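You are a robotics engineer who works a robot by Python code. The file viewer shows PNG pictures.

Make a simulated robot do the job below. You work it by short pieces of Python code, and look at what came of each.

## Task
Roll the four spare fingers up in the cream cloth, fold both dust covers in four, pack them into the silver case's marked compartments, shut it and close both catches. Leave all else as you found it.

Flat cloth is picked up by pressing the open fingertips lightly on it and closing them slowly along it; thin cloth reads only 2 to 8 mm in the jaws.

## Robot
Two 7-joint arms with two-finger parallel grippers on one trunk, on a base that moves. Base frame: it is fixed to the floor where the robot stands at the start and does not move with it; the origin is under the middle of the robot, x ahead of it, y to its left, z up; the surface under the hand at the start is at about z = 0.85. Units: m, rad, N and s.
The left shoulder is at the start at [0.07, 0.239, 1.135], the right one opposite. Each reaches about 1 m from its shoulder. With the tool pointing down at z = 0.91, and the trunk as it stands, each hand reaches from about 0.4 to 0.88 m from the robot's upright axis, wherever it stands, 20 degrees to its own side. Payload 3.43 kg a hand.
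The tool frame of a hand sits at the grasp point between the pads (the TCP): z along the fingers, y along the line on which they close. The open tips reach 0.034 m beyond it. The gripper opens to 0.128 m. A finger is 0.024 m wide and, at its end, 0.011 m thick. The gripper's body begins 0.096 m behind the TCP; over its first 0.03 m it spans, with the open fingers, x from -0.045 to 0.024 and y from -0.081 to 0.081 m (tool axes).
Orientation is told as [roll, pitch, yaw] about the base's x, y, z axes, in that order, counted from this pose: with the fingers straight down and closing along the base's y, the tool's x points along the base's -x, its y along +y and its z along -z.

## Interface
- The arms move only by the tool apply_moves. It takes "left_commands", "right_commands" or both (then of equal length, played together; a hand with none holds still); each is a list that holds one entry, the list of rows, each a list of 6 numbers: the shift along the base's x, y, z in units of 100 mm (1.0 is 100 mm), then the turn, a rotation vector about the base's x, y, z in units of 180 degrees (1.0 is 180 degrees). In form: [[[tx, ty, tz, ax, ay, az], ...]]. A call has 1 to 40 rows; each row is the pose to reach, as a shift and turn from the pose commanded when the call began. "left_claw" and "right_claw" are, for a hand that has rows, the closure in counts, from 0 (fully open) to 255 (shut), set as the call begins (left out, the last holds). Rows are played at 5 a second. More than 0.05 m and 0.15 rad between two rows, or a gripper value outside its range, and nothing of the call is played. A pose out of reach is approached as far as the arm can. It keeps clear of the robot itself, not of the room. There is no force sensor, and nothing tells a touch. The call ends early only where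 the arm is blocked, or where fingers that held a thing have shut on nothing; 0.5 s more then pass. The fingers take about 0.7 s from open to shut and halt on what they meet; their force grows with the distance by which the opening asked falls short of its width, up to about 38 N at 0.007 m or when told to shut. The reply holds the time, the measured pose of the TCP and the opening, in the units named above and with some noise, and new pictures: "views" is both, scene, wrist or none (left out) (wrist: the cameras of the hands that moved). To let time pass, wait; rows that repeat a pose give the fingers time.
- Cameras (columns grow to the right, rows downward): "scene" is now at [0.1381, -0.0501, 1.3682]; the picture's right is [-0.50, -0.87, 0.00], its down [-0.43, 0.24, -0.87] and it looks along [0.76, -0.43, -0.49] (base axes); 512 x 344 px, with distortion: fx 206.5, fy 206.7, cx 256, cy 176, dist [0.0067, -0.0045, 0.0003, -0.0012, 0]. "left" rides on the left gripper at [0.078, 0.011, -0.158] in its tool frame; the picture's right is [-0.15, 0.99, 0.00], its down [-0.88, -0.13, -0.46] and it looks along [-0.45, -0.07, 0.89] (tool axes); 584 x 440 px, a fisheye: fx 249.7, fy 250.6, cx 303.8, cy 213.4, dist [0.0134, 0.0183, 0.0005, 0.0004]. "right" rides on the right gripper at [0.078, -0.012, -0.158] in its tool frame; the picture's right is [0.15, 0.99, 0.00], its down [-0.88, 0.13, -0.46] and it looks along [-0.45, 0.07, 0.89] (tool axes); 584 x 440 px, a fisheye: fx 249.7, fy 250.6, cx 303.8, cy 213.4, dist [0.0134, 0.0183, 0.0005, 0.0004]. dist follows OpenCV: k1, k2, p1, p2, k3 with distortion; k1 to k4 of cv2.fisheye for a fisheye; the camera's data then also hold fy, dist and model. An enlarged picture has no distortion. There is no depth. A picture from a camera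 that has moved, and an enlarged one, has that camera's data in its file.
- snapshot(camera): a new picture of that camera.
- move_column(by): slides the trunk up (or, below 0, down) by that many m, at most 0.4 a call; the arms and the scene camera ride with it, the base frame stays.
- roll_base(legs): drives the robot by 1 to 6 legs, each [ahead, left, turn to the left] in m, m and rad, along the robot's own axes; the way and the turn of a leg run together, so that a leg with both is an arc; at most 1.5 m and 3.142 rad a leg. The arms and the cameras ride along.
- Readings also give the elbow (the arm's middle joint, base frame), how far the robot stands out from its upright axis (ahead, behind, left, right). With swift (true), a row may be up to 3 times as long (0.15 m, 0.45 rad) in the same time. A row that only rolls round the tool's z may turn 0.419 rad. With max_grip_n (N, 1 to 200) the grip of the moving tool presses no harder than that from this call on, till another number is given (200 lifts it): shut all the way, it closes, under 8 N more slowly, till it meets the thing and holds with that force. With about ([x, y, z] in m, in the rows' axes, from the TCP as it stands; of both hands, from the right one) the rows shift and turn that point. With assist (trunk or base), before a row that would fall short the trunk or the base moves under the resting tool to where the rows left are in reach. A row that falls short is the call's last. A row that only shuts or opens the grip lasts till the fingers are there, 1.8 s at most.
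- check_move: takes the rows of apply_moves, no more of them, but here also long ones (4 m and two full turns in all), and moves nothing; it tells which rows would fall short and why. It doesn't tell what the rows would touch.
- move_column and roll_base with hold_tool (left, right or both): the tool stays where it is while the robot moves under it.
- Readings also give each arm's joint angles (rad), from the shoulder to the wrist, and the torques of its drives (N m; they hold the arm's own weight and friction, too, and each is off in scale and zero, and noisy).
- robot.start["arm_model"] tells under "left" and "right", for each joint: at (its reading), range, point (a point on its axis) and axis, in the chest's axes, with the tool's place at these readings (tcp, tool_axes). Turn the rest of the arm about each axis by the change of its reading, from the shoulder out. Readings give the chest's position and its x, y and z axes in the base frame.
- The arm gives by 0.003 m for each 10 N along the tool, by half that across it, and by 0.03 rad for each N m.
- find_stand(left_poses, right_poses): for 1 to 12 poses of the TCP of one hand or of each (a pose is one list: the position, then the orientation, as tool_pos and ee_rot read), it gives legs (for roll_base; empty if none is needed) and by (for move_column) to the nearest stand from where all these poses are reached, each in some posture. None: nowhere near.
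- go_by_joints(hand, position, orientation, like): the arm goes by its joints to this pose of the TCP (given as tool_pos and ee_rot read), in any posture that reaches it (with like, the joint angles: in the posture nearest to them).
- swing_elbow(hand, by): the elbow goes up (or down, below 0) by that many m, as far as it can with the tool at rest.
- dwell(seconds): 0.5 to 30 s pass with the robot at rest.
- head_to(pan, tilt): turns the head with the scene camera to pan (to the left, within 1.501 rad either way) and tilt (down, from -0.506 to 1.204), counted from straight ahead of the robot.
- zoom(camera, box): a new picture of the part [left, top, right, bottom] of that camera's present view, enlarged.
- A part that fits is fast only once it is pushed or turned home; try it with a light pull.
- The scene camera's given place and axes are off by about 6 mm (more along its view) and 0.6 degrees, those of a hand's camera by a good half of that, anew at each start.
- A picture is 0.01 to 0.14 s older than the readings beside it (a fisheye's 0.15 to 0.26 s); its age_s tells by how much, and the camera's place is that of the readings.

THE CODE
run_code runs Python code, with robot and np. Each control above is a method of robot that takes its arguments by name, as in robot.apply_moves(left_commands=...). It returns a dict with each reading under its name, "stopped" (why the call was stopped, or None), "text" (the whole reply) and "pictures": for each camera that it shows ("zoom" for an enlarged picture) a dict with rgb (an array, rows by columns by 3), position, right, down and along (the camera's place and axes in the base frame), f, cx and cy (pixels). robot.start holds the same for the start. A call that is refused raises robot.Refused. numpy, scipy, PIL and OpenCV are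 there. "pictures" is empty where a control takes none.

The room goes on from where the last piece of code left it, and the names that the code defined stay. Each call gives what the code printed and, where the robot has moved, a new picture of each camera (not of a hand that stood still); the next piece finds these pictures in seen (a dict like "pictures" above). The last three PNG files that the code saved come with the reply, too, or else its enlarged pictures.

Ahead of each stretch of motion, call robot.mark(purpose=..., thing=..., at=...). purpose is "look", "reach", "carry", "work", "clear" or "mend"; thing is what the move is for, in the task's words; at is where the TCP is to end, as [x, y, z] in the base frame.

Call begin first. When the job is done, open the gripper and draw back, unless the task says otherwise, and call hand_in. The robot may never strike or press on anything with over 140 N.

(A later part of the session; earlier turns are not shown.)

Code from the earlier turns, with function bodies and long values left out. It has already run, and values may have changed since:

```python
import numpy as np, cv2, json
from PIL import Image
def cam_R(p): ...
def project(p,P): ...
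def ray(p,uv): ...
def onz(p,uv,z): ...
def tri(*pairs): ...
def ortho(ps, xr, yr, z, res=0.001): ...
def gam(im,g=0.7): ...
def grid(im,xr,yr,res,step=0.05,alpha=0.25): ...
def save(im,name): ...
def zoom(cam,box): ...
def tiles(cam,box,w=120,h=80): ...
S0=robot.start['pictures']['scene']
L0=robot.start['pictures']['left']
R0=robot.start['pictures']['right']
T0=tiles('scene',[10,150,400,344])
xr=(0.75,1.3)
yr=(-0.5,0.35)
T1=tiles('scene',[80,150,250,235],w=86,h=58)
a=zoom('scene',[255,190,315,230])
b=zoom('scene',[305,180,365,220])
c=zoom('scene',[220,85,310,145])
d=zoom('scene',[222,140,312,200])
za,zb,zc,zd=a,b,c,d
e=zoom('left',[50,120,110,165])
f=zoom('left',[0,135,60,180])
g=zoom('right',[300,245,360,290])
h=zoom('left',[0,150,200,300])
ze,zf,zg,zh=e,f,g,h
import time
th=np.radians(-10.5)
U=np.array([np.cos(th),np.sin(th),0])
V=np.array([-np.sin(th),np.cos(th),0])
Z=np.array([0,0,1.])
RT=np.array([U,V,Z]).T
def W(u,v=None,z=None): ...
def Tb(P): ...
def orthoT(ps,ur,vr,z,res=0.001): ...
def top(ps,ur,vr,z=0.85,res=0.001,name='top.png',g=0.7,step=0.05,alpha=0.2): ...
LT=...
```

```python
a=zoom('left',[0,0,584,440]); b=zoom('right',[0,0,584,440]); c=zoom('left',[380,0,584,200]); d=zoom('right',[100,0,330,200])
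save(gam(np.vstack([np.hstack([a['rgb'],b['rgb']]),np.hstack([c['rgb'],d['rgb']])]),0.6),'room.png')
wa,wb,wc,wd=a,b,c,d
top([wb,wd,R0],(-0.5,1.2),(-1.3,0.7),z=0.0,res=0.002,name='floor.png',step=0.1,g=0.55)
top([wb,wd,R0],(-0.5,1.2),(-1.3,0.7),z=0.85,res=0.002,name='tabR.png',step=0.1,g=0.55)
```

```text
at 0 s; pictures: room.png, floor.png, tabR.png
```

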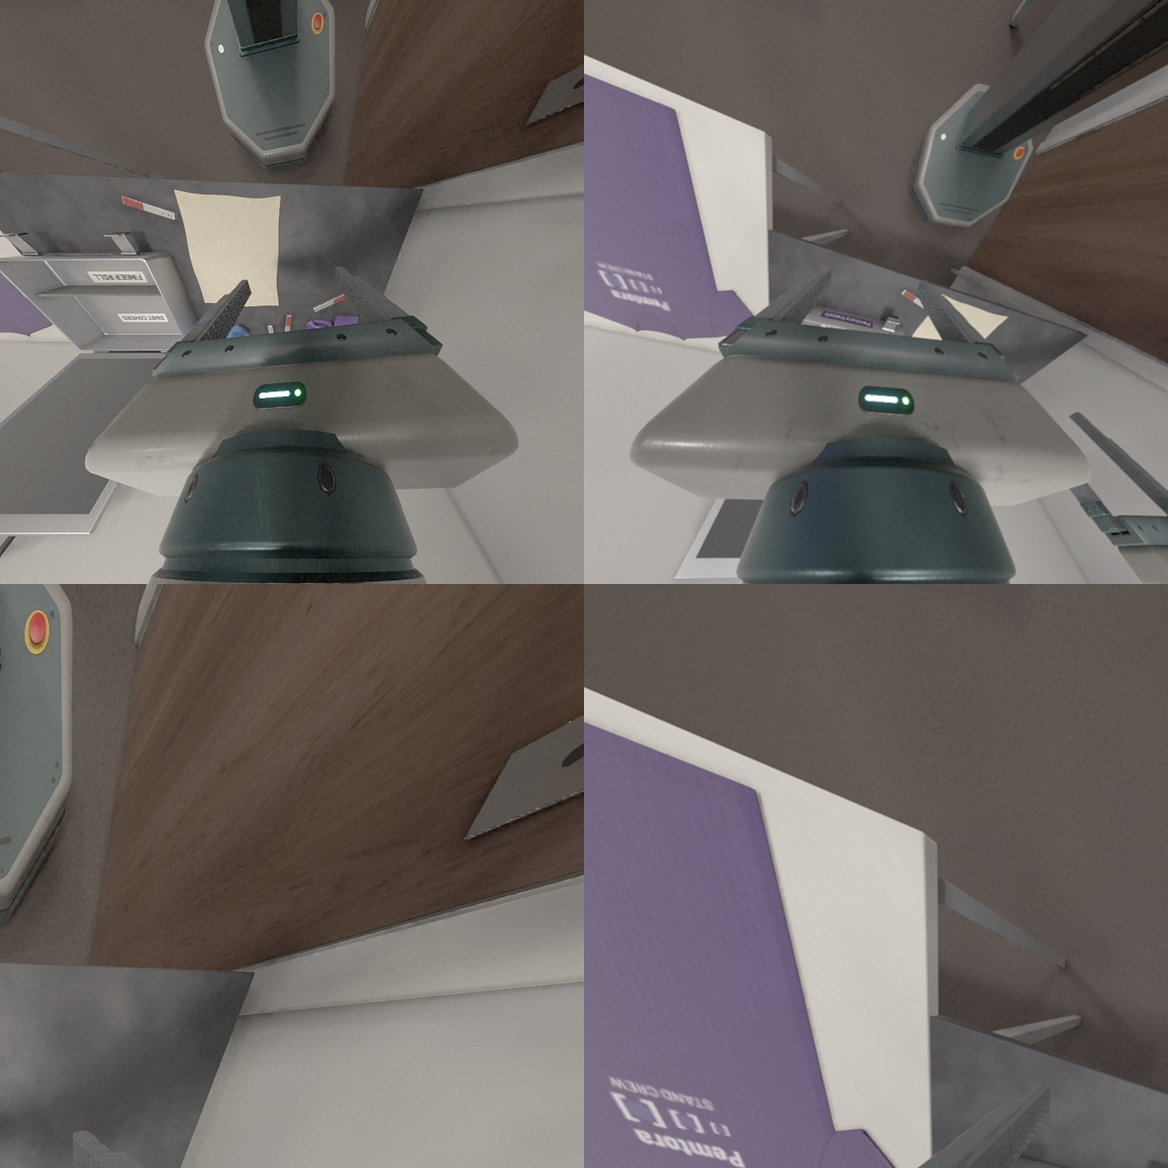

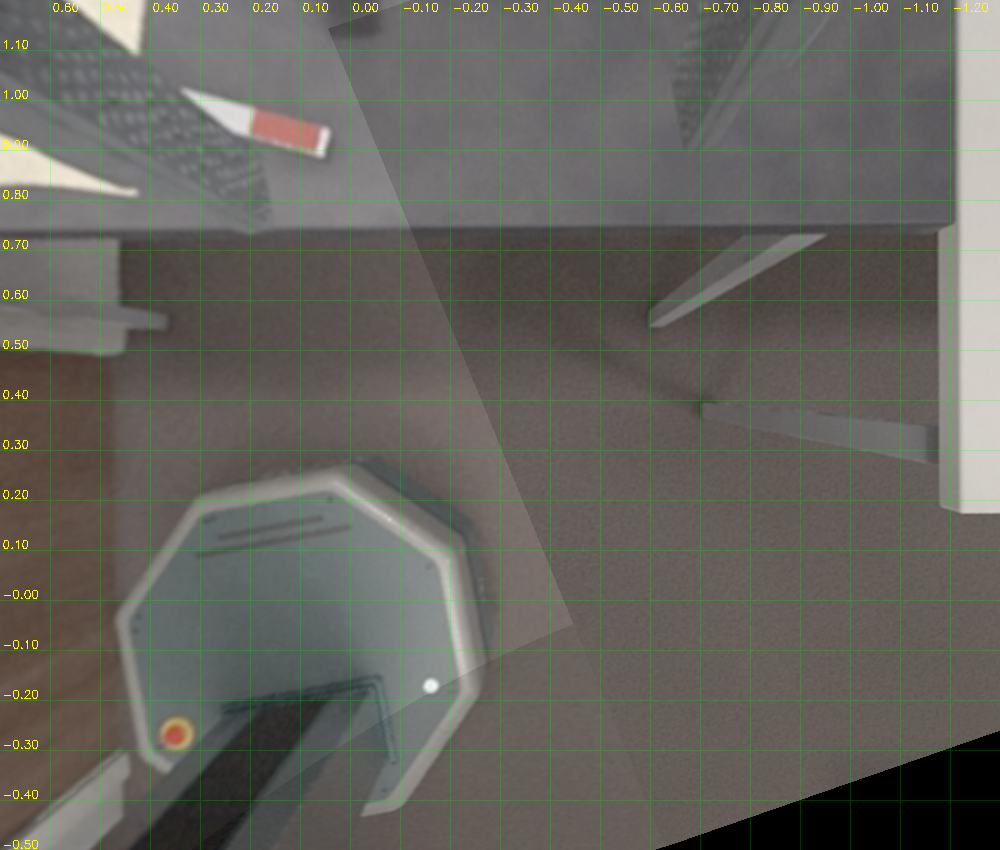

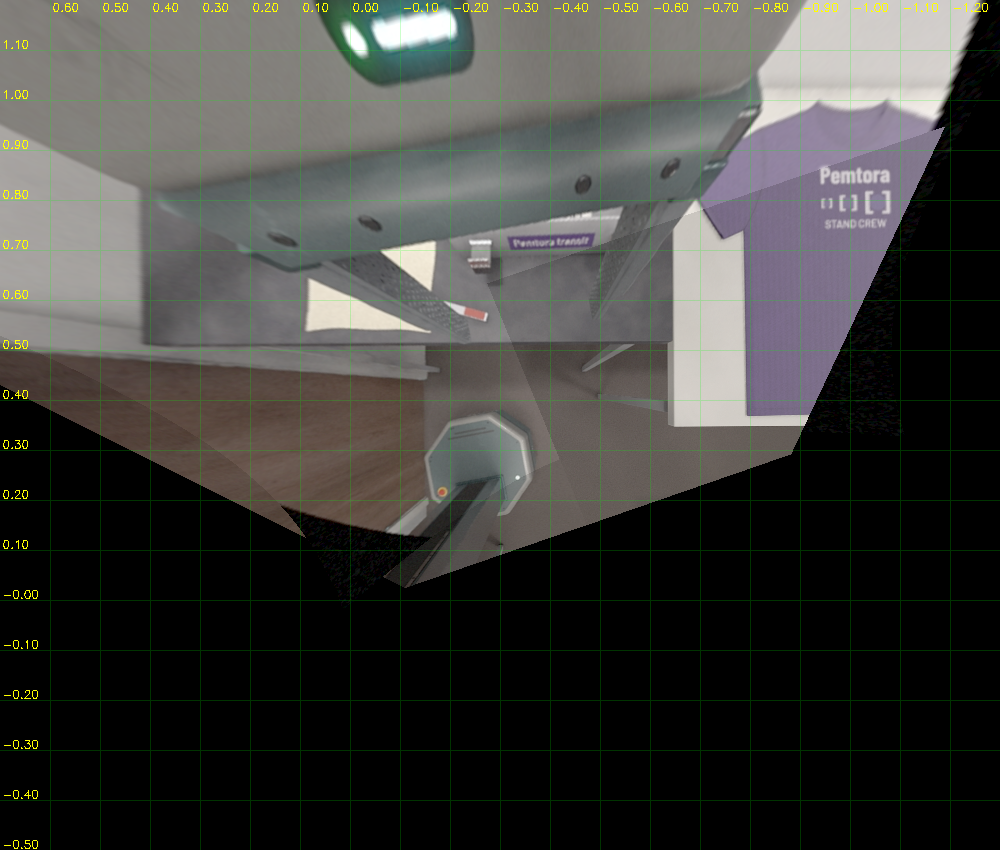

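```python
from scipy.spatial.transform import Rotation as Rot, Slerp
from scipy.optimize import least_squares
AM=robot.start['arm_model']
R0m=np.diag([-1.,1,-1])
def rv(v): return Rot.from_rotvec(np.asarray(v,float)).as_matrix()
def R_of(e): return Rot.from_euler('xyz',e).as_matrix()@R0m
def e_of(R): return Rot.from_matrix(R@R0m.T).as_euler('xyz')
def RTool(yaw=0,fwd=0,side=0,order='side_first'):
    """degrees, table frame. yaw about z; side: hand leans to the left (+); fwd: hand leans away from the robot (+). Returns base-frame tool axes"""
    Ry=rv([0,0,np.radians(yaw)]); Rs=rv([-np.radians(side),0,0]); Rf=rv([0,np.radians(fwd),0])
    return RT@Rf@Rs@Ry@R0m
def fk(h,q):
    m=AM[h]; R=np.eye(3); t=np.zeros(3); pts=[]
    for i in range(7):
        p=np.array(m['point'][i]); a=np.array(m['axis'][i]); a=a/np.linalg.norm(a)
        pts.append(R@p+t)
        Ri=rv(a*(q[i]-m['at'][i])); t=t+R@(p-Ri@p); R=R@Ri
    return R@np.array(m['tcp'])+t, R@np.array(m['tool_axes']).T, np.array(pts)
def chest_at(u,v,z=1.1345,hd=0):
    return W(u,v,z), RT@rv([0,0,np.radians(hd)])
def ik(h,P,R,chest,q0,elb=None,w=0.02):
    c,C=chest; Pc=C.T@(P-c); Rc=C.T@R; rg=np.array(AM[h]['range'])
    def f(q):
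        p,r,pts=fk(h,q)
        e=[(p-Pc)*10,Rot.from_matrix(r@Rc.T).as_rotvec()*3,w*(q-q0)]
        if elb is not None: e.append(0.3*(pts[3]-elb))
        return np.concatenate(e)
    s=least_squares(f,np.clip(q0,rg[:,0]+0.021,rg[:,1]-0.021),bounds=(rg[:,0]+0.02,rg[:,1]-0.02),max_nfev=60)
    p,r,pts=fk(h,s.x)
    return s.x,np.linalg.norm(p-Pc),np.linalg.norm(Rot.from_matrix(r@Rc.T).as_rotvec()),Tb(c+C@pts[3])
r=robot.snapshot(camera='scene'); print(r.keys()); print(r['text'][:600])
qL=np.array(robot.start['left_joint angles']); qR=np.array(robot.start['right_joint angles'])
for stand in [(0.22,-0.15,1.1345),(0.22,-0.15,1.25)]:
    ch=chest_at(*stand); print('stand',stand)
    q=qL.copy()
    for nm,p,R in [('F3',(0.975,0.045,0.885),RTool(5)),('pl',(0.73,-0.05,0.885),RTool(-90)),('F2',(0.93,0.1,0.885),RTool(-6)),('F1',(0.82,0.24,0.885),RTool(31)),('pl',(0.72,-0.05,0.885),RTool(0)),('flap',(0.83,0.04,0.885),RTool(-90)),('r-45',(0.73,-0.02,0.95),RTool(-90,-45,20)),('r0',(0.73,-0.02,0.95),RTool(-90,0,20)),('r45',(0.73,-0.02,0.95),RTool(-90,45,20))]:
        q,ep,er,el=ik('left',W(p),R,ch,q); print('L',nm,q.round(2),round(ep,3),round(er,3),el.round(2))
    q=qR.copy()
    for nm,p,R in [('F4',(0.57,-0.23,0.885),RTool(-16)),('pl',(0.72,-0.05,0.885),RTool(0)),('flap',(0.83,-0.14,0.885),RTool(90)),('r-45',(0.73,-0.07,0.95),RTool(90,-45,-20)),('r0',(0.73,-0.07,0.95),RTool(90,0,-20)),('r45',(0.73,-0.07,0.95),RTool(90,45,-20)),('park',(0.58,-0.38,0.885),RTool(90)),('case',(0.88,-0.4,0.9),RTool(0))]:
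        q,ep,er,el=ik('right',W(p),R,ch,q); print('R',nm,q.round(2),round(ep,3),round(er,3),el.round(2))
```

```text
dict_keys(['stopped', 'text', 'taken', 'pictures'])
taken
stand (0.22, -0.15, 1.1345)
L F3 [ 1.62  0.4  -1.72  1.08 -1.47  1.48 -2.38] 0.0 0.0 [0.69 0.23 1.15]
L pl [ 1.92  0.43 -2.07  2.14 -1.57  1.14 -2.98] 0.023 0.118 [0.67 0.24 1.26]
L F2 [ 1.82  0.53 -2.08  1.33 -1.26  1.26 -2.55] 0.0 0.0 [0.66 0.28 1.21]
L F1 [ 1.96  0.92 -2.2   1.71 -1.37  1.24 -1.92] 0.0 0.0 [0.55 0.42 1.22]
L pl [ 1.91  0.46 -2.05  2.06 -1.43  1.15 -1.65] 0.0 0.0 [0.66 0.26 1.25]
L flap [ 2.16  0.36 -2.55  2.08 -1.7   0.71 -2.98] 0.051 0.285 [0.64 0.23 1.34]
L r-45 [ 2.    0.76 -2.19  2.49 -2.56  0.98 -2.74] 0.021 0.039 [0.59 0.37 1.25]
L r0 [ 2.33  0.47 -2.55  2.31 -1.63  0.41 -2.98] 0.037 0.192 [0.59 0.27 1.39]
L r45 [ 1.05  0.48 -0.77  1.73 -1.08  1.99 -2.98] 0.051 0.171 [0.64 0.27 0.96]
R F4 [-1.13  2.55  1.07  2.49  1.62 -1.03  2.07] 0.05 0.111 [ 0.63 -0.6   1.28]
R pl [-1.13  2.55  1.12  2.22  1.71 -0.86  1.53] 0.173 0.348 [ 0.63 -0.6   1.28]
R flap [-1.13  2.55  1.04  2.    1.77 -0.9  -0.29] 0.134 0.281 [ 0.63 -0.6   1.28]
R r-45 [-1.13  2.55  1.1   2.44  0.69 -0.87  0.47] 0.111 0.208 [ 0.63 -0.6   1.28]
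R r0 [-1.13  2.55  1.16  2.16  1.82 -0.72 -0.12] 0.105 0.187 [ 0.63 -0.6   1.28]
R r45 [-1.13  2.55  1.03  1.94  2.71 -0.93 -0.55] 0.142 0.318 [ 0.63 -0.6   1.28]
R park [-0.97  2.39  0.74  2.49  1.59 -1.   -0.02] 0.014 0.037 [ 0.57 -0.66  1.3 ]
R case [-1.13  2.55  0.85  1.6   1.96 -1.1   0.79] 0.011 0.025 [ 0.63 -0.61  1.27]
stand (0.22, -0.15, 1.25)
L F3 [ 1.46  0.37 -1.77  1.01 -1.53  1.33 -2.41] 0.0 0.0 [0.69 0.22 1.2 ]
L pl [ 1.97  0.17 -2.55  2.03 -1.62  0.61 -2.98] 0.01 0.057 [0.69 0.14 1.39]
L F2 [ 1.78  0.39 -2.45  1.27 -1.05  0.92 -2.64] 0.0 0.0 [0.69 0.24 1.31]
L F1 [ 1.92  0.76 -2.55  1.66 -1.31  0.85 -1.94] 0.0 0.0 [0.6  0.37 1.34]
L pl [ 1.87  0.3  -2.37  2.   -1.57  0.82 -1.56] 0.0 0.0 [0.69 0.2  1.35]
L flap [ 1.92  0.36 -2.55  1.95 -1.83  0.69 -2.98] 0.038 0.224 [0.68 0.22 1.37]
L r-45 [ 1.3   0.86 -1.8   2.48 -2.84  1.21 -2.98] 0.002 0.009 [0.58 0.39 1.16]
L r0 [ 2.07  0.48 -2.55  2.2  -1.8   0.4  -2.98] 0.021 0.111 [0.64 0.27 1.41]
L r45 [ 0.87  0.46 -0.75  1.77 -1.29  1.99 -2.98] 0.077 0.267 [0.6  0.26 1.02]
R F4 [-1.13  2.55  0.72  2.49  1.3  -0.75  2.11] 0.098 0.173 [ 0.63 -0.61  1.39]
R pl [-1.13  2.55  0.9   2.25  1.55 -0.67  1.56] 0.221 0.361 [ 0.63 -0.61  1.39]
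R flap [-1.13  2.55  0.83  2.05  1.65 -0.68 -0.26] 0.181 0.306 [ 0.63 -0.61  1.39]
R r-45 [-1.13  2.55  0.83  2.42  0.41 -0.72  0.63] 0.16 0.249 [ 0.63 -0.61  1.39]
R r0 [-1.13  2.55  0.92  2.21  1.65 -0.51 -0.09] 0.149 0.196 [ 0.63 -0.61  1.39]
R r45 [-1.13  2.55  0.85  2.01  2.69 -0.76 -0.68] 0.184 0.361 [ 0.63 -0.61  1.39]
R park [-1.13  2.55  0.46  2.48  1.06 -0.76  0.32] 0.012 0.021 [ 0.63 -0.62  1.38]
R case [-1.13  2.55  0.6   1.73  1.9  -0.75  0.83] 0.056 0.104 [ 0.63 -0.61  1.38]
at 0 s; pictures: none, as the robot has not moved
```

```python
def _rod(a,t):
    K=np.array([[0,-a[2],a[1]],[a[2],0,-a[0]],[-a[1],a[0],0]]); return np.eye(3)+np.sin(t)*K+(1-np.cos(t))*K@K
MD={h:dict(p=np.array(AM[h]['point']),a=np.array([np.array(a)/np.linalg.norm(a) for a in AM[h]['axis']]),at=np.array(AM[h]['at']),tcp=np.array(AM[h]['tcp']),ax=np.array(AM[h]['tool_axes']).T,rg=np.array(AM[h]['range'])) for h in AM}
def fkj(h,q):
    m=MD[h]; R=np.eye(3); t=np.zeros(3); P=np.zeros((7,3)); A=np.zeros((7,3))
    for i in range(7):
        P[i]=R@m['p'][i]+t; A[i]=R@m['a'][i]
        Ri=_rod(m['a'][i],q[i]-m['at'][i]); t=t+R@(m['p'][i]-Ri@m['p'][i]); R=R@Ri
    p=R@m['tcp']+t
    return p,R@m['ax'],P,np.vstack([np.cross(A,p-P).T,A.T])
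def ik2(h,P,R,chest,q0,it=60,k=0.15):
    c,C=chest; Pc=C.T@(P-c); Rc=C.T@R; rg=MD[h]['rg']; q=np.array(q0,float); mid=rg.mean(1); half=(rg[:,1]-rg[:,0])/2
    Wt=np.array([1,1,1,.3,.3,.3])
    for i in range(it):
        p,r,pts,J=fkj(h,q); e=np.concatenate([Pc-p,Rot.from_matrix(Rc@r.T).as_rotvec()])*Wt; J=J*Wt[:,None]
        Ji=J.T@np.linalg.inv(J@J.T+1e-4*np.eye(6)); x=(q-mid)/half
        dq=Ji@e
        if i<it-8: dq=dq+(np.eye(7)-Ji@J)@(-k*x**5*3)
        n=np.abs(dq).max()
        if n>0.25: dq*=0.25/n
        q=np.clip(q+dq,rg[:,0]+0.03,rg[:,1]-0.03)
    p,r,pts,J=fkj(h,q)
    return q,np.linalg.norm(p-Pc),np.linalg.norm(Rot.from_matrix(r@Rc.T).as_rotvec()),Tb(c+C@pts[3])
def margin(h,q): rg=MD[h]['rg']; return float(np.minimum(q-rg[:,0],rg[:,1]-q).min())
def trial(h,ch,q,seq):
    for nm,p,R in seq:
        q,ep,er,el=ik2(h,W(p),R,ch,q); print(h[0],'%-6s'%nm,q.round(2),'err %.3f %.3f'%(ep,er),'m %.2f'%margin(h,q),el.round(2))
    return q
seqL=[('F3',(0.975,0.045,0.885),RTool(5)),('pl',(0.73,-0.05,0.885),RTool(-90)),('F2',(0.93,0.1,0.885),RTool(-6)),('F1',(0.82,0.24,0.885),RTool(31)),('pl',(0.72,-0.05,0.885),RTool(0)),('flap',(0.83,0.04,0.885),RTool(-90)),('r-45',(0.75,-0.03,0.95),RTool(-90,-45,30)),('r0',(0.75,-0.03,0.95),RTool(-90,0,30)),('r45',(0.75,-0.03,0.95),RTool(-90,45,30))]
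seqR=[('F4',(0.57,-0.23,0.885),RTool(-16)),('pl',(0.72,-0.05,0.885),RTool(0)),('flap',(0.83,-0.14,0.885),RTool(90)),('r-45',(0.75,-0.07,0.95),RTool(90,-45,-30)),('r0',(0.75,-0.07,0.95),RTool(90,0,-30)),('r45',(0.75,-0.07,0.95),RTool(90,45,-30)),('park',(0.58,-0.38,0.885),RTool(90)),('case',(0.88,-0.4,0.9),RTool(0))]
for stand in [(0.2,-0.14,1.1345),(0.2,-0.14,1.3)]:
    ch=chest_at(*stand); print('stand',stand)
    trial('left',ch,[1.6,0.4,-1.6,1.2,1.7,-1.5,0.8],seqL)
    trial('right',ch,[1.4,0.8,-1.5,1.8,1.7,-1.4,1.0],seqR)
print(fkj('right',[1.4,0.8,-1.5,1.8,1.7,-1.4,1.0])[:2], fkj('right',[1.4,0.8,1.5,1.8,1.7,-1.4,1.0])[:2])
```

```text
stand (0.2, -0.14, 1.1345)
l F3     [ 1.55  0.34 -1.59  0.95  1.57 -1.55  0.7 ] err 0.000 0.000 m 0.46 [0.68 0.21 1.13]
l pl     [ 1.65  0.5  -1.72  1.95  1.6  -1.44 -0.12] err 0.000 0.000 m 0.56 [0.66 0.28 1.16]
l F2     [ 1.58  0.53 -1.63  1.23  1.59 -1.53  0.59] err 0.000 0.000 m 0.48 [0.65 0.29 1.14]
l F1     [ 1.58  0.95 -1.63  1.65  1.57 -1.53  1.24] err 0.000 0.000 m 0.48 [0.54 0.43 1.14]
l pl     [ 1.65  0.5  -1.72  1.99  1.6  -1.44  1.48] err 0.000 0.000 m 0.53 [0.66 0.28 1.16]
l flap   [ 1.62  0.6  -1.68  1.66  1.6  -1.49 -0.51] err 0.000 0.000 m 0.52 [0.64 0.32 1.15]
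l r-45   [ 1.21  0.9  -1.28  2.42  0.75 -1.11 -0.21] err 0.000 0.000 m 0.09 [0.54 0.42 1.04]
l r0     [ 1.43  0.78 -1.32  1.97  1.74 -1.27 -0.41] err 0.000 0.000 m 0.55 [0.59 0.38 1.1 ]
l r45    [ 1.35  0.57 -1.3   1.4   2.28 -1.71 -0.43] err 0.000 0.000 m 0.29 [0.64 0.31 1.06]
r F4     [ 1.69  0.49 -1.75  2.43  1.54 -1.41  2.21] err 0.000 0.000 m 0.08 [ 0.66 -0.55  1.18]
r pl     [ 1.65  0.09 -1.7   1.69  1.63 -1.43  1.59] err 0.000 0.000 m 0.49 [ 0.69 -0.38  1.16]
r flap   [ 1.61  0.24 -1.68  1.48  1.62 -1.48 -0.33] err 0.000 0.000 m 0.53 [ 0.69 -0.45  1.15]
r r-45   [ 1.39  0.41 -1.51  2.27  0.59 -1.31  0.13] err 0.000 0.000 m 0.24 [ 0.67 -0.52  1.07]
r r0     [ 1.47  0.4  -1.39  1.84  1.59 -1.22 -0.14] err 0.000 0.000 m 0.67 [ 0.67 -0.51  1.1 ]
r r45    [ 1.32  0.23 -1.22  1.26  2.16 -1.63 -0.26] err 0.000 0.000 m 0.38 [ 0.68 -0.44  1.04]
r park   [ 1.62  0.98 -1.69  2.48  1.53 -1.5  -0.04] err 0.007 0.020 m 0.03 [ 0.53 -0.71  1.15]
r case   [ 1.62  0.67 -1.66  1.47  1.62 -1.52  0.8 ] err 0.000 0.000 m 0.49 [ 0.62 -0.62  1.15]
stand (0.2, -0.14, 1.3)
l F3     [ 1.27  0.26 -1.43  0.78  1.32 -1.41  0.6 ] err 0.000 0.000 m 0.59 [0.67 0.18 1.18]
l pl     [ 1.28  0.48 -1.69  1.84  1.26 -1.41 -0.17] err 0.000 0.000 m 0.60 [0.64 0.27 1.19]
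l F2     [ 1.27  0.48 -1.49  1.1   1.36 -1.4   0.53] err 0.000 0.000 m 0.61 [0.64 0.27 1.19]
l F1     [ 1.19  0.89 -1.47  1.54  1.34 -1.37  1.2 ] err 0.000 0.000 m 0.64 [0.54 0.41 1.19]
l pl     [ 1.28  0.49 -1.69  1.87  1.25 -1.42  1.43] err 0.000 0.000 m 0.59 [0.64 0.27 1.18]
l flap   [ 1.27  0.57 -1.59  1.55  1.32 -1.39 -0.56] err 0.000 0.000 m 0.62 [0.63 0.3  1.19]
l r-45   [ 0.72  0.84 -1.19  2.25  0.41 -0.94 -0.36] err 0.000 0.000 m 0.26 [0.48 0.4  1.08]
l r0     [ 1.07  0.75 -1.28  1.89  1.47 -1.16 -0.54] err 0.000 0.000 m 0.62 [0.56 0.37 1.15]
l r45    [ 1.13  0.51 -1.34  1.25  2.11 -1.64 -0.66] err 0.000 0.000 m 0.37 [0.62 0.28 1.14]
r F4     [ 1.17  0.52 -1.73  2.3   1.08 -1.54  2.09] err 0.000 0.000 m 0.22 [ 0.62 -0.56  1.15]
r pl     [ 1.29  0.08 -1.7   1.58  1.29 -1.43  1.54] err 0.000 0.000 m 0.48 [ 0.68 -0.38  1.18]
r flap   [ 1.29  0.21 -1.63  1.36  1.33 -1.41 -0.39] err 0.000 0.000 m 0.60 [ 0.68 -0.43  1.18]
r r-45   [ 0.82  0.41 -1.33  2.11  0.24 -1.21 -0.21] err 0.000 0.000 m 0.40 [ 0.57 -0.52  1.03]
r r0     [ 1.13  0.38 -1.38  1.77  1.31 -1.16 -0.26] err 0.000 0.000 m 0.75 [ 0.64 -0.51  1.13]
r r45    [ 1.11  0.18 -1.28  1.1   2.   -1.57 -0.51] err 0.000 0.000 m 0.44 [ 0.65 -0.42  1.12]
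r park   [ 1.09  0.95 -1.63  2.36  1.06 -1.46 -0.12] err 0.000 0.000 m 0.15 [ 0.51 -0.71  1.17]
r case   [ 1.28  0.63 -1.53  1.37  1.37 -1.4   0.75] err 0.000 0.000 m 0.61 [ 0.62 -0.6   1.2 ]
(array([ 0.5634, -0.1963, -0.2876]), array([[-0.991 ,  0.0439, -0.1267],
       [ 0.0098,  0.9661,  0.2578],
       [ 0.1337,  0.2542, -0.9579]])) (array([ 0.0753, -0.7514,  0.2624]), array([[ 0.0066, -1.    ,  0.0048],
       [ 0.9975,  0.0068,  0.0714],
       [-0.0714,  0.0043,  0.9975]]))
at 0 s; pictures: none, as the robot has not moved
```

```python
ST={}
def upd(r):
    for k,v in r.items():
        if k not in('text','pictures'): ST[k]=v
    return r
upd(robot.start)
def show(r=None):
    for h in('left','right'):
        print(h[0],'tcp',Tb(ST[h+'_tool_pos']),'gap',ST[h+'_finger_gap'],'q',np.round(ST[h+'_joint angles'],2),'elb',Tb(ST[h+'_elbow']).round(3))
    print('t',ST['time_s'],'stopped',ST.get('stopped'))
tgt=W(0.21,-0.24,0)[:2]-np.array(ST['robot x, y, heading'][:2]); phi=th-ST['robot x, y, heading'][2]
a_=-(phi/2+ST['robot x, y, heading'][2]); leg=np.array([[np.cos(a_),-np.sin(a_)],[np.sin(a_),np.cos(a_)]])@tgt/np.sinc(phi/2/np.pi)
robot.mark(purpose='reach',thing='spare fingers',at=W(0.887,-0.253,1.076).tolist())
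t0=time.time()
r=upd(robot.roll_base(legs=[[float(leg[0]),float(leg[1]),float(phi)]]))
print(r['text']); print(time.time()-t0)
robot.mark(purpose='look',thing='spare fingers and cream cloth',at=list(ST['left_tool_pos']))
r=upd(robot.head_to(pan=0.30,tilt=0.78))
show(); print(ST['robot x, y, heading'],Tb(ST['chest position']))
```

```text
time_s: 2.6
left_tool_pos: [0.8279, -0.4184, 1.0757]
left_ee_rot: [0.003, 0.004, -0.185]
left_finger_gap: 0.128
left_joint angles: [1.873, 0.126, -1.592, 1.161, -1.304, 1.705, -2.091]
left_joint torques: [32.09, 3.2, 10.36, 0.28, 0.29, 0.02, -0.3]
left_elbow: [0.685, -0.112, 1.261]
right_tool_pos: [0.4893, -0.8139, 1.0474]
right_ee_rot: [0.003, 0.002, -0.183]
right_finger_gap: 0.128
right_joint angles: [-0.054, 2.096, 0.105, 2.128, 2.046, -1.333, 0.539]
right_joint torques: [9.1, 18.6, 9.03, -4.35, 0.01, -0.08, 0.02]
right_elbow: [0.165, -0.899, 1.35]
trunk travel left (down, up): [-0.615, 0.325]
robot x, y, heading: [0.164, -0.2778, -0.181]
stands out: [0.73, 0.3, 0.33, 0.7]
chest position: [0.1688, -0.2835, 1.1345]
chest axes: [[0.9829, -0.1842, -0.0041], [0.1842, 0.9829, 0.0025], [0.0036, -0.0032, 1.0]]
head pan, tilt: [-0.52, 0.511]
3.3465824127197266
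l tcp [ 0.8898 -0.2592  1.0763] gap 0.128 q [ 1.87  0.13 -1.59  1.16 -1.3   1.7  -2.09] elb [0.694 0.016 1.262]
r tcp [ 0.629  -0.7103  1.048 ] gap 0.128 q [-0.05  2.1   0.1   2.13  2.05 -1.33  0.54] elb [ 0.326 -0.854  1.35 ]
t 4.2 stopped None
[0.164, -0.2777, -0.181] [ 0.2171 -0.2472  1.1345]
at 4 s; pictures: scene, right, left
```

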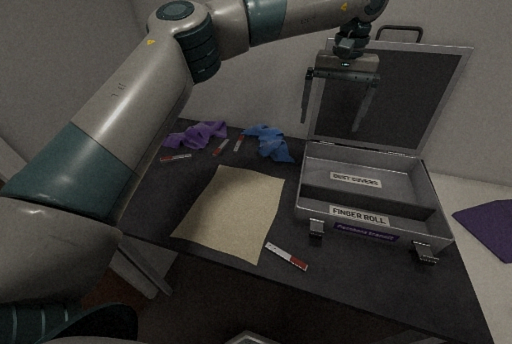

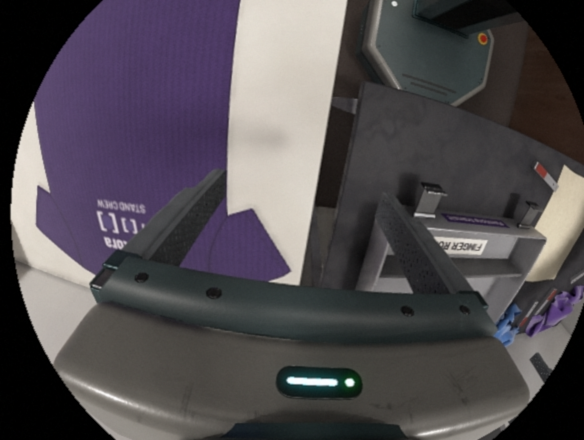

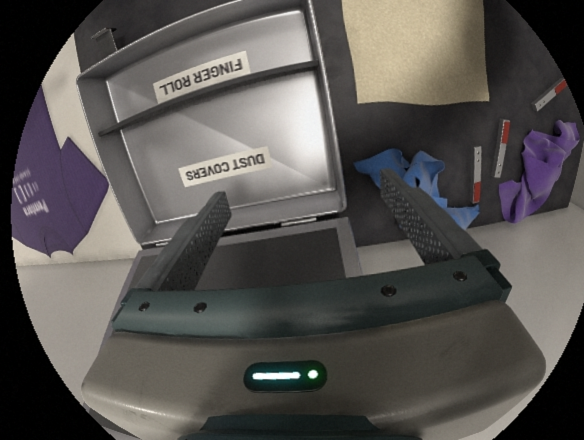

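```python
def snap(cam): return robot.snapshot(camera=cam)['pictures'][cam]
def zat(cam,pT,rad,base=None):
    p=base if base is not None else snap(cam)
    P=W(pT); pts=P+rad*np.array([[1,0,0],[-1,0,0],[0,1,0],[0,-1,0],[0,0,1],[0,0,-1]])
    uv=project(p,pts); h,w=p['rgb'].shape[:2]
    lo=np.clip(uv.min(0),0,[w-8,h-8]); hi=np.clip(uv.max(0),lo+8,[w,h])
    return zoom(cam,[lo[0],lo[1],hi[0],hi[1]])
S1=snap('scene'); L1=snap('left'); R1=snap('right')
Fp={'F1':(0.822,0.237,0.86),'F2':(0.926,0.10,0.86),'F3':(0.975,0.043,0.86),'F4':(0.571,-0.232,0.86)}
ZS={k:zat('scene',p,0.075,S1) for k,p in Fp.items()}; ZL={k:zat('left',p,0.075,L1) for k,p in Fp.items() if k!='F4'}; ZL['F4']=zat('right',Fp['F4'],0.075,R1)
rows=[]
for Zs in (ZS,ZL):
    rows.append(np.hstack([top(Zs[k],(p[0]-0.07,p[0]+0.07),(p[1]-0.07,p[1]+0.07),z=0.862,res=0.0004,name=None,step=0.02)[:349,:349] for k,p in Fp.items()]))
save(np.vstack(rows),'bars.png')
def mont(ims,n=2,h=480):
    ims=[cv2.resize(i,(int(i.shape[1]*h/i.shape[0]),h),interpolation=cv2.INTER_AREA if i.shape[0]>h else cv2.INTER_CUBIC) if i.shape[0]!=h else i for i in ims]
    rows=[np.hstack(ims[i:i+n]) for i in range(0,len(ims),n)]; w=max(r.shape[1] for r in rows)
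    return np.vstack([np.pad(r,((0,0),(0,w-r.shape[1]),(0,0))) for r in rows])
zP=zat('left',(0.96,0.23,0.87),0.15,L1); zB=zat('left',(1.0,-0.07,0.87),0.14,L1); sP=zat('scene',(0.96,0.23,0.87),0.14,S1); sB=zat('scene',(1.0,-0.07,0.87),0.13,S1)
save(gam(mont([zP['rgb'],zB['rgb'],sP['rgb'],sB['rgb']],2,584)),'covers.png')
TS1=tiles('scene',[150,110,330,275],w=100,h=68); TL1=tiles('left',[330,0,584,250],w=130,h=130)
save(np.hstack([top(TS1+[S1],(0.5,1.12),(-0.3,0.4),name=None),top(TL1+[L1],(0.5,1.12),(-0.3,0.4),name=None)]),'t2.png')
```

```text
at 4 s; pictures: bars.png, covers.png, t2.png
```

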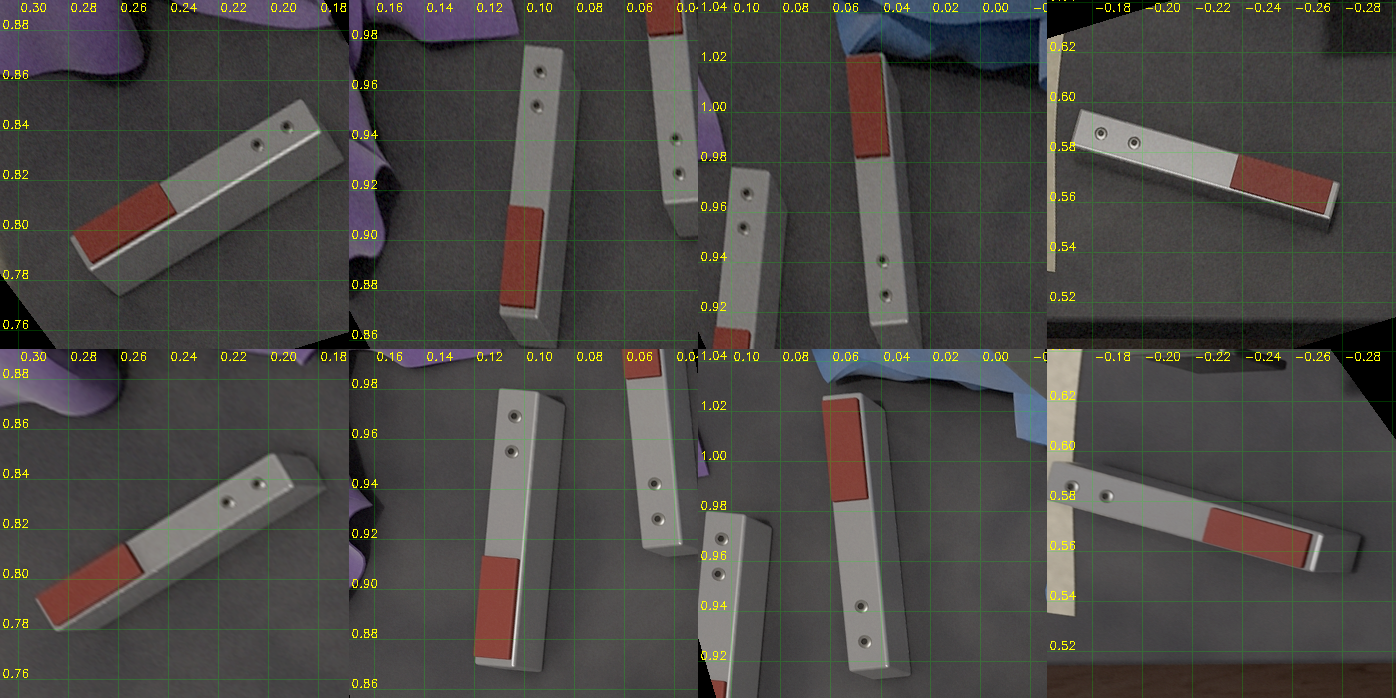

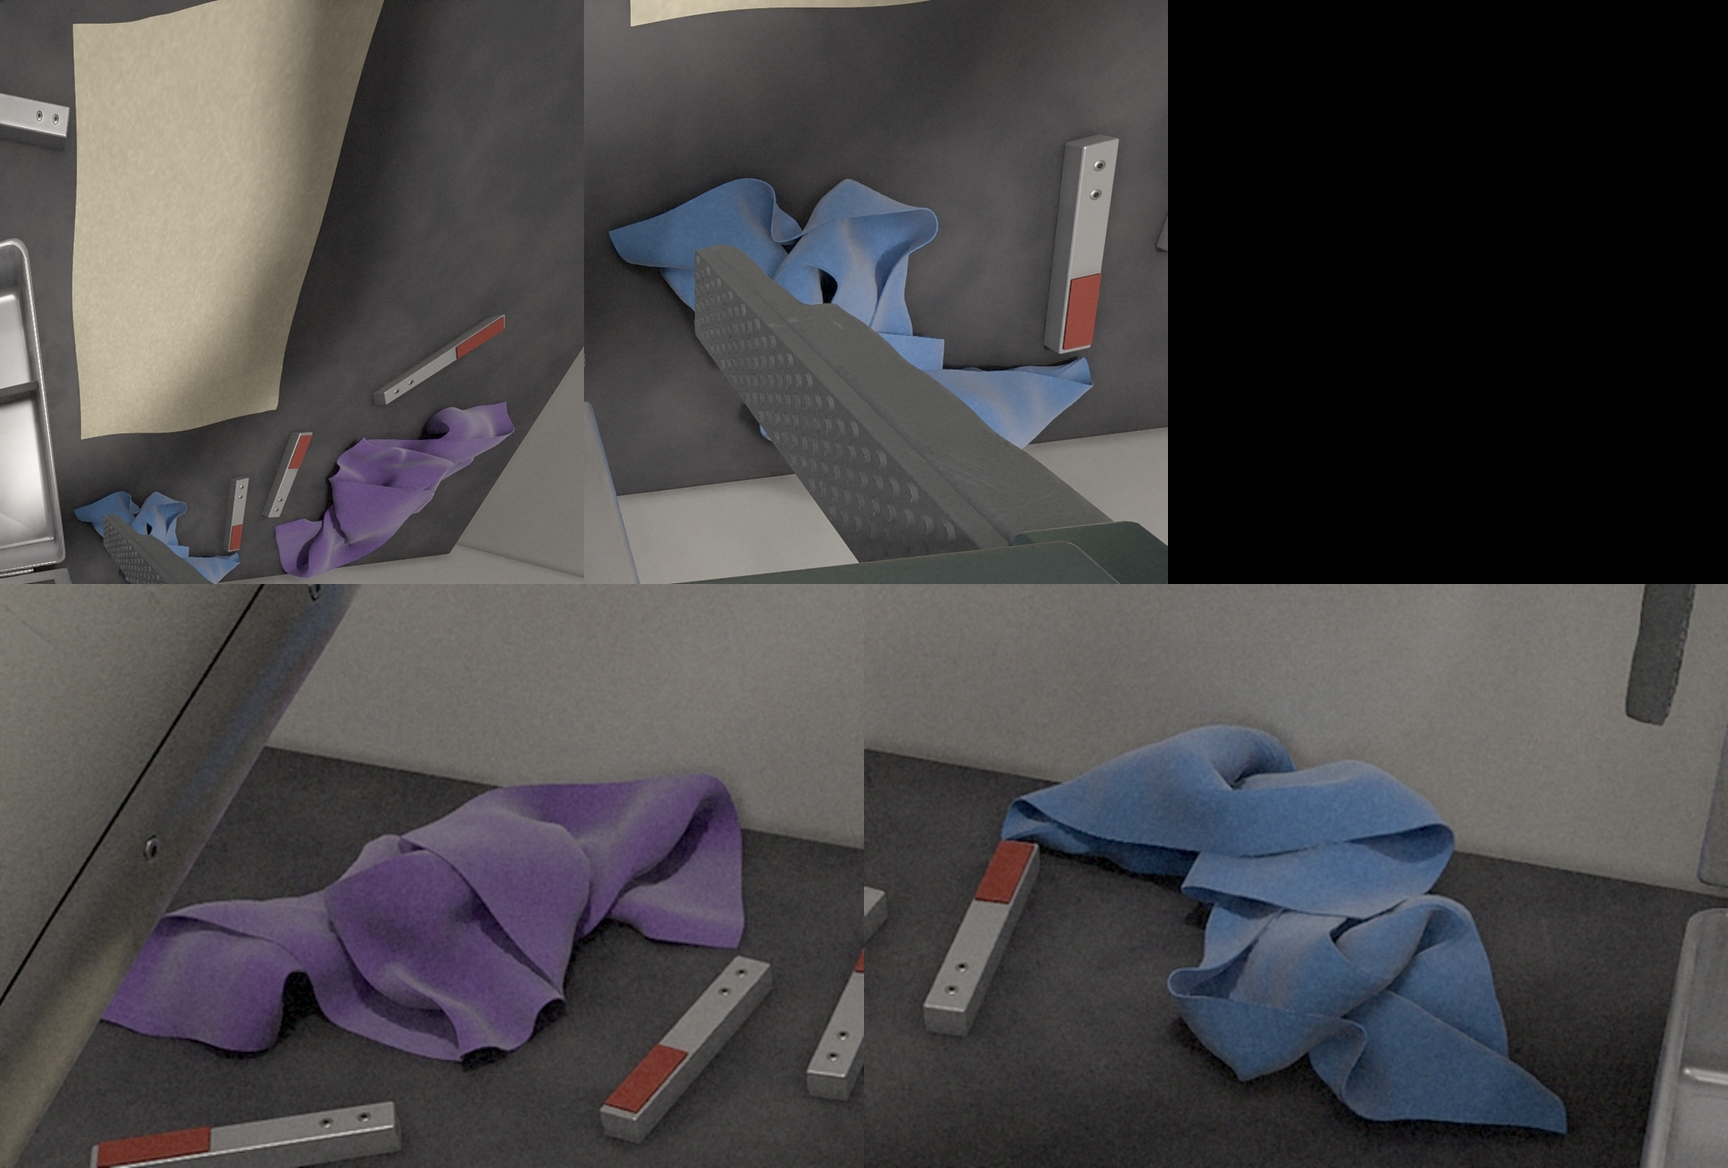

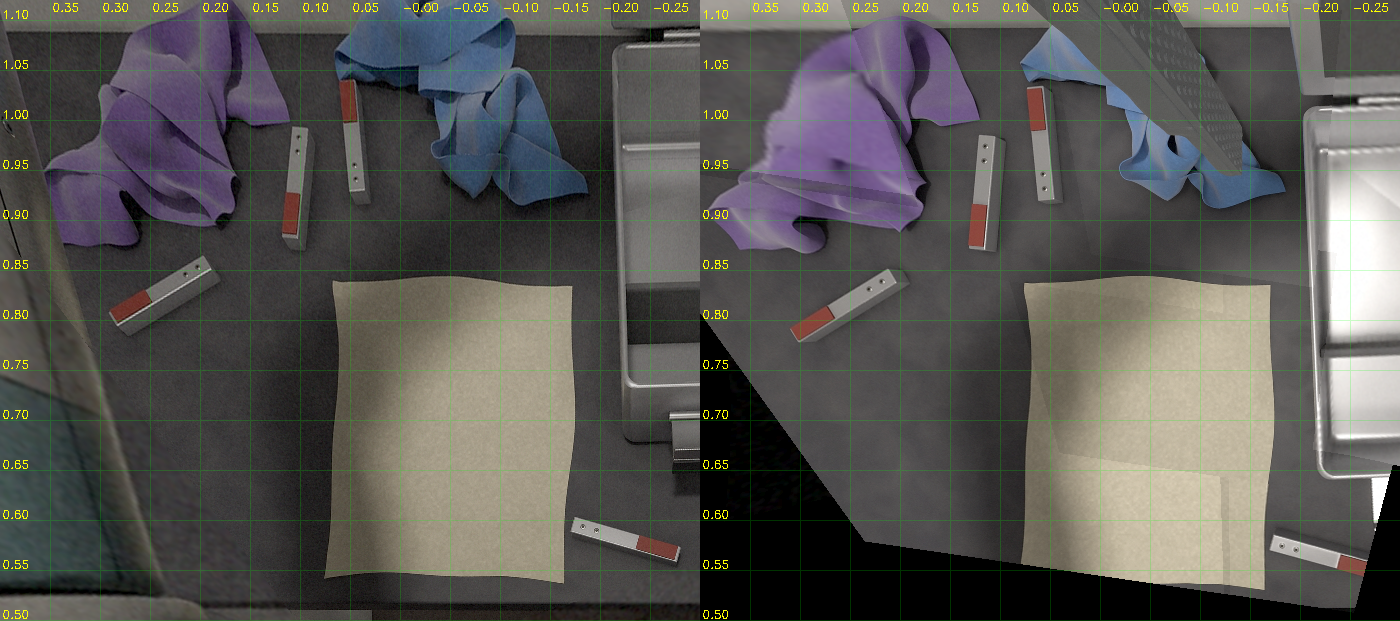

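```python
def patch(ps,c,half,res=0.0003):
    return orthoT(ps,(c[0]-half,c[0]+half),(c[1]-half,c[1]+half),c[2],res)
TR1=[zat('right',p,0.06,R1) for p in [(0.571,-0.2,0.86),(0.54,-0.165,0.85),(0.835,-0.174,0.85),(0.54,0.074,0.85),(0.84,0.066,0.85),(0.75,-0.4,0.855),(0.513,-0.635,0.85)]]
TL1b=[zat('left',p,0.06,L1) for p in [(0.571,-0.2,0.86),(0.54,-0.165,0.85),(0.835,-0.174,0.85),(0.84,0.066,0.85),(0.75,-0.34,0.855),(0.75,-0.46,0.855),(0.9,-0.34,0.855),(0.9,-0.46,0.855)]]
TS1b=tiles('scene',[290,130,480,300],w=100,h=68)
VIEWS={'S0':('scene',0,T0+T1),'L0':('left',0,LT+[ze]),'R0':('right',0,[wb,R0]),'S1':('scene',1,TS1+TS1b+list(ZS.values())),'L1':('left',1,TL1+TL1b+[ZL[k] for k in('F1','F2','F3')]),'R1':('right',1,TR1+[ZL['F4']])}
FE={'h1':(0.842,0.195,0.862),'h2':(0.966,0.097,0.862),'h3':(0.927,0.040,0.862),'h4':(0.587,-0.185,0.862),
    'cFL':(0.838,0.068,0.851),'cFR':(0.835,-0.172,0.851),'cNL':(0.542,0.075,0.851),'cNR':(0.537,-0.164,0.851),
    'dL':(0.912,-0.32,0.856),'dR':(0.917,-0.475,0.856),'fL':(0.76,-0.325,0.856),'fR':(0.765,-0.48,0.856),'tNR':(0.513,-0.635,0.85)}
rows=[]
for vn,(cam,st,ps) in VIEWS.items():
    row=[]
    for fn,c in FE.items():
        im=gam(patch(ps,c,0.024,0.0004))[:120,:120].copy(); cv2.putText(im,vn+fn,(1,9),0,0.33,(0,255,0),1); im[-1]=0; im[:,-1]=0; row.append(im)
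    rows.append(np.hstack(row))
save(np.vstack(rows),'feat.png')
```

```text
at 4 s; pictures: feat.png
```

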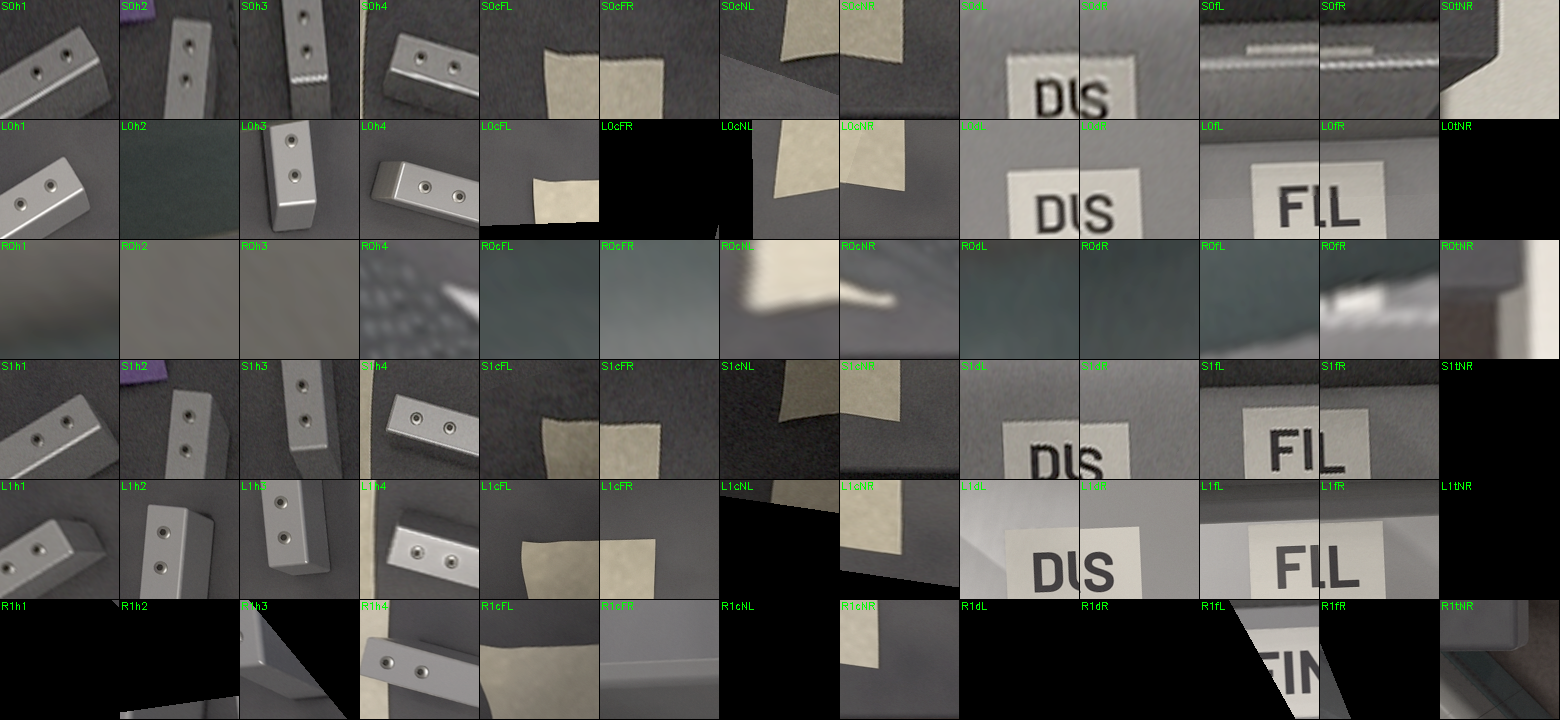

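```python
def toolpose(h): return np.array(ST[h+'_tool_pos']),R_of(ST[h+'_ee_rot'])
MOUNT={}
for h,p in(('left',L1),('right',R1)):
    P,R=toolpose(h); MOUNT[h]=(R.T@(p['position']-P),R.T@cam_R(p).T); print(h,MOUNT[h])
ims=[]; TIP={}
for h,p in(('left',L1),('right',R1)):
    P,R=toolpose(h)
    for s in(-1,1):
        c=P+R@np.array([0,s*0.068,0.026]); z=zat(h,Tb(c),0.02,p); TIP[h,s]=z
        im=gam(z['rgb'],0.55).copy()
        for x in(-0.012,0.012):
            for y in(0.064,0.075):
                uv=project(z,P+R@np.array([x,s*y,0.034])); cv2.circle(im,(int(uv[0]),int(uv[1])),3,(255,0,0),1)
        ims.append(im)
save(mont(ims,2,584),'tips.png')
```

```text
left (array([ 0.0775,  0.0097, -0.1589]), array([[-0.1474, -0.8799, -0.4518],
       [ 0.989 , -0.1315, -0.0666],
       [-0.0008, -0.4567,  0.8896]]))
right (array([ 0.0769, -0.0118, -0.1587]), array([[ 0.1466, -0.8809, -0.4501],
       [ 0.9893,  0.1301,  0.0676],
       [-0.001 , -0.4551,  0.8905]]))
at 4 s; pictures: tips.png
```

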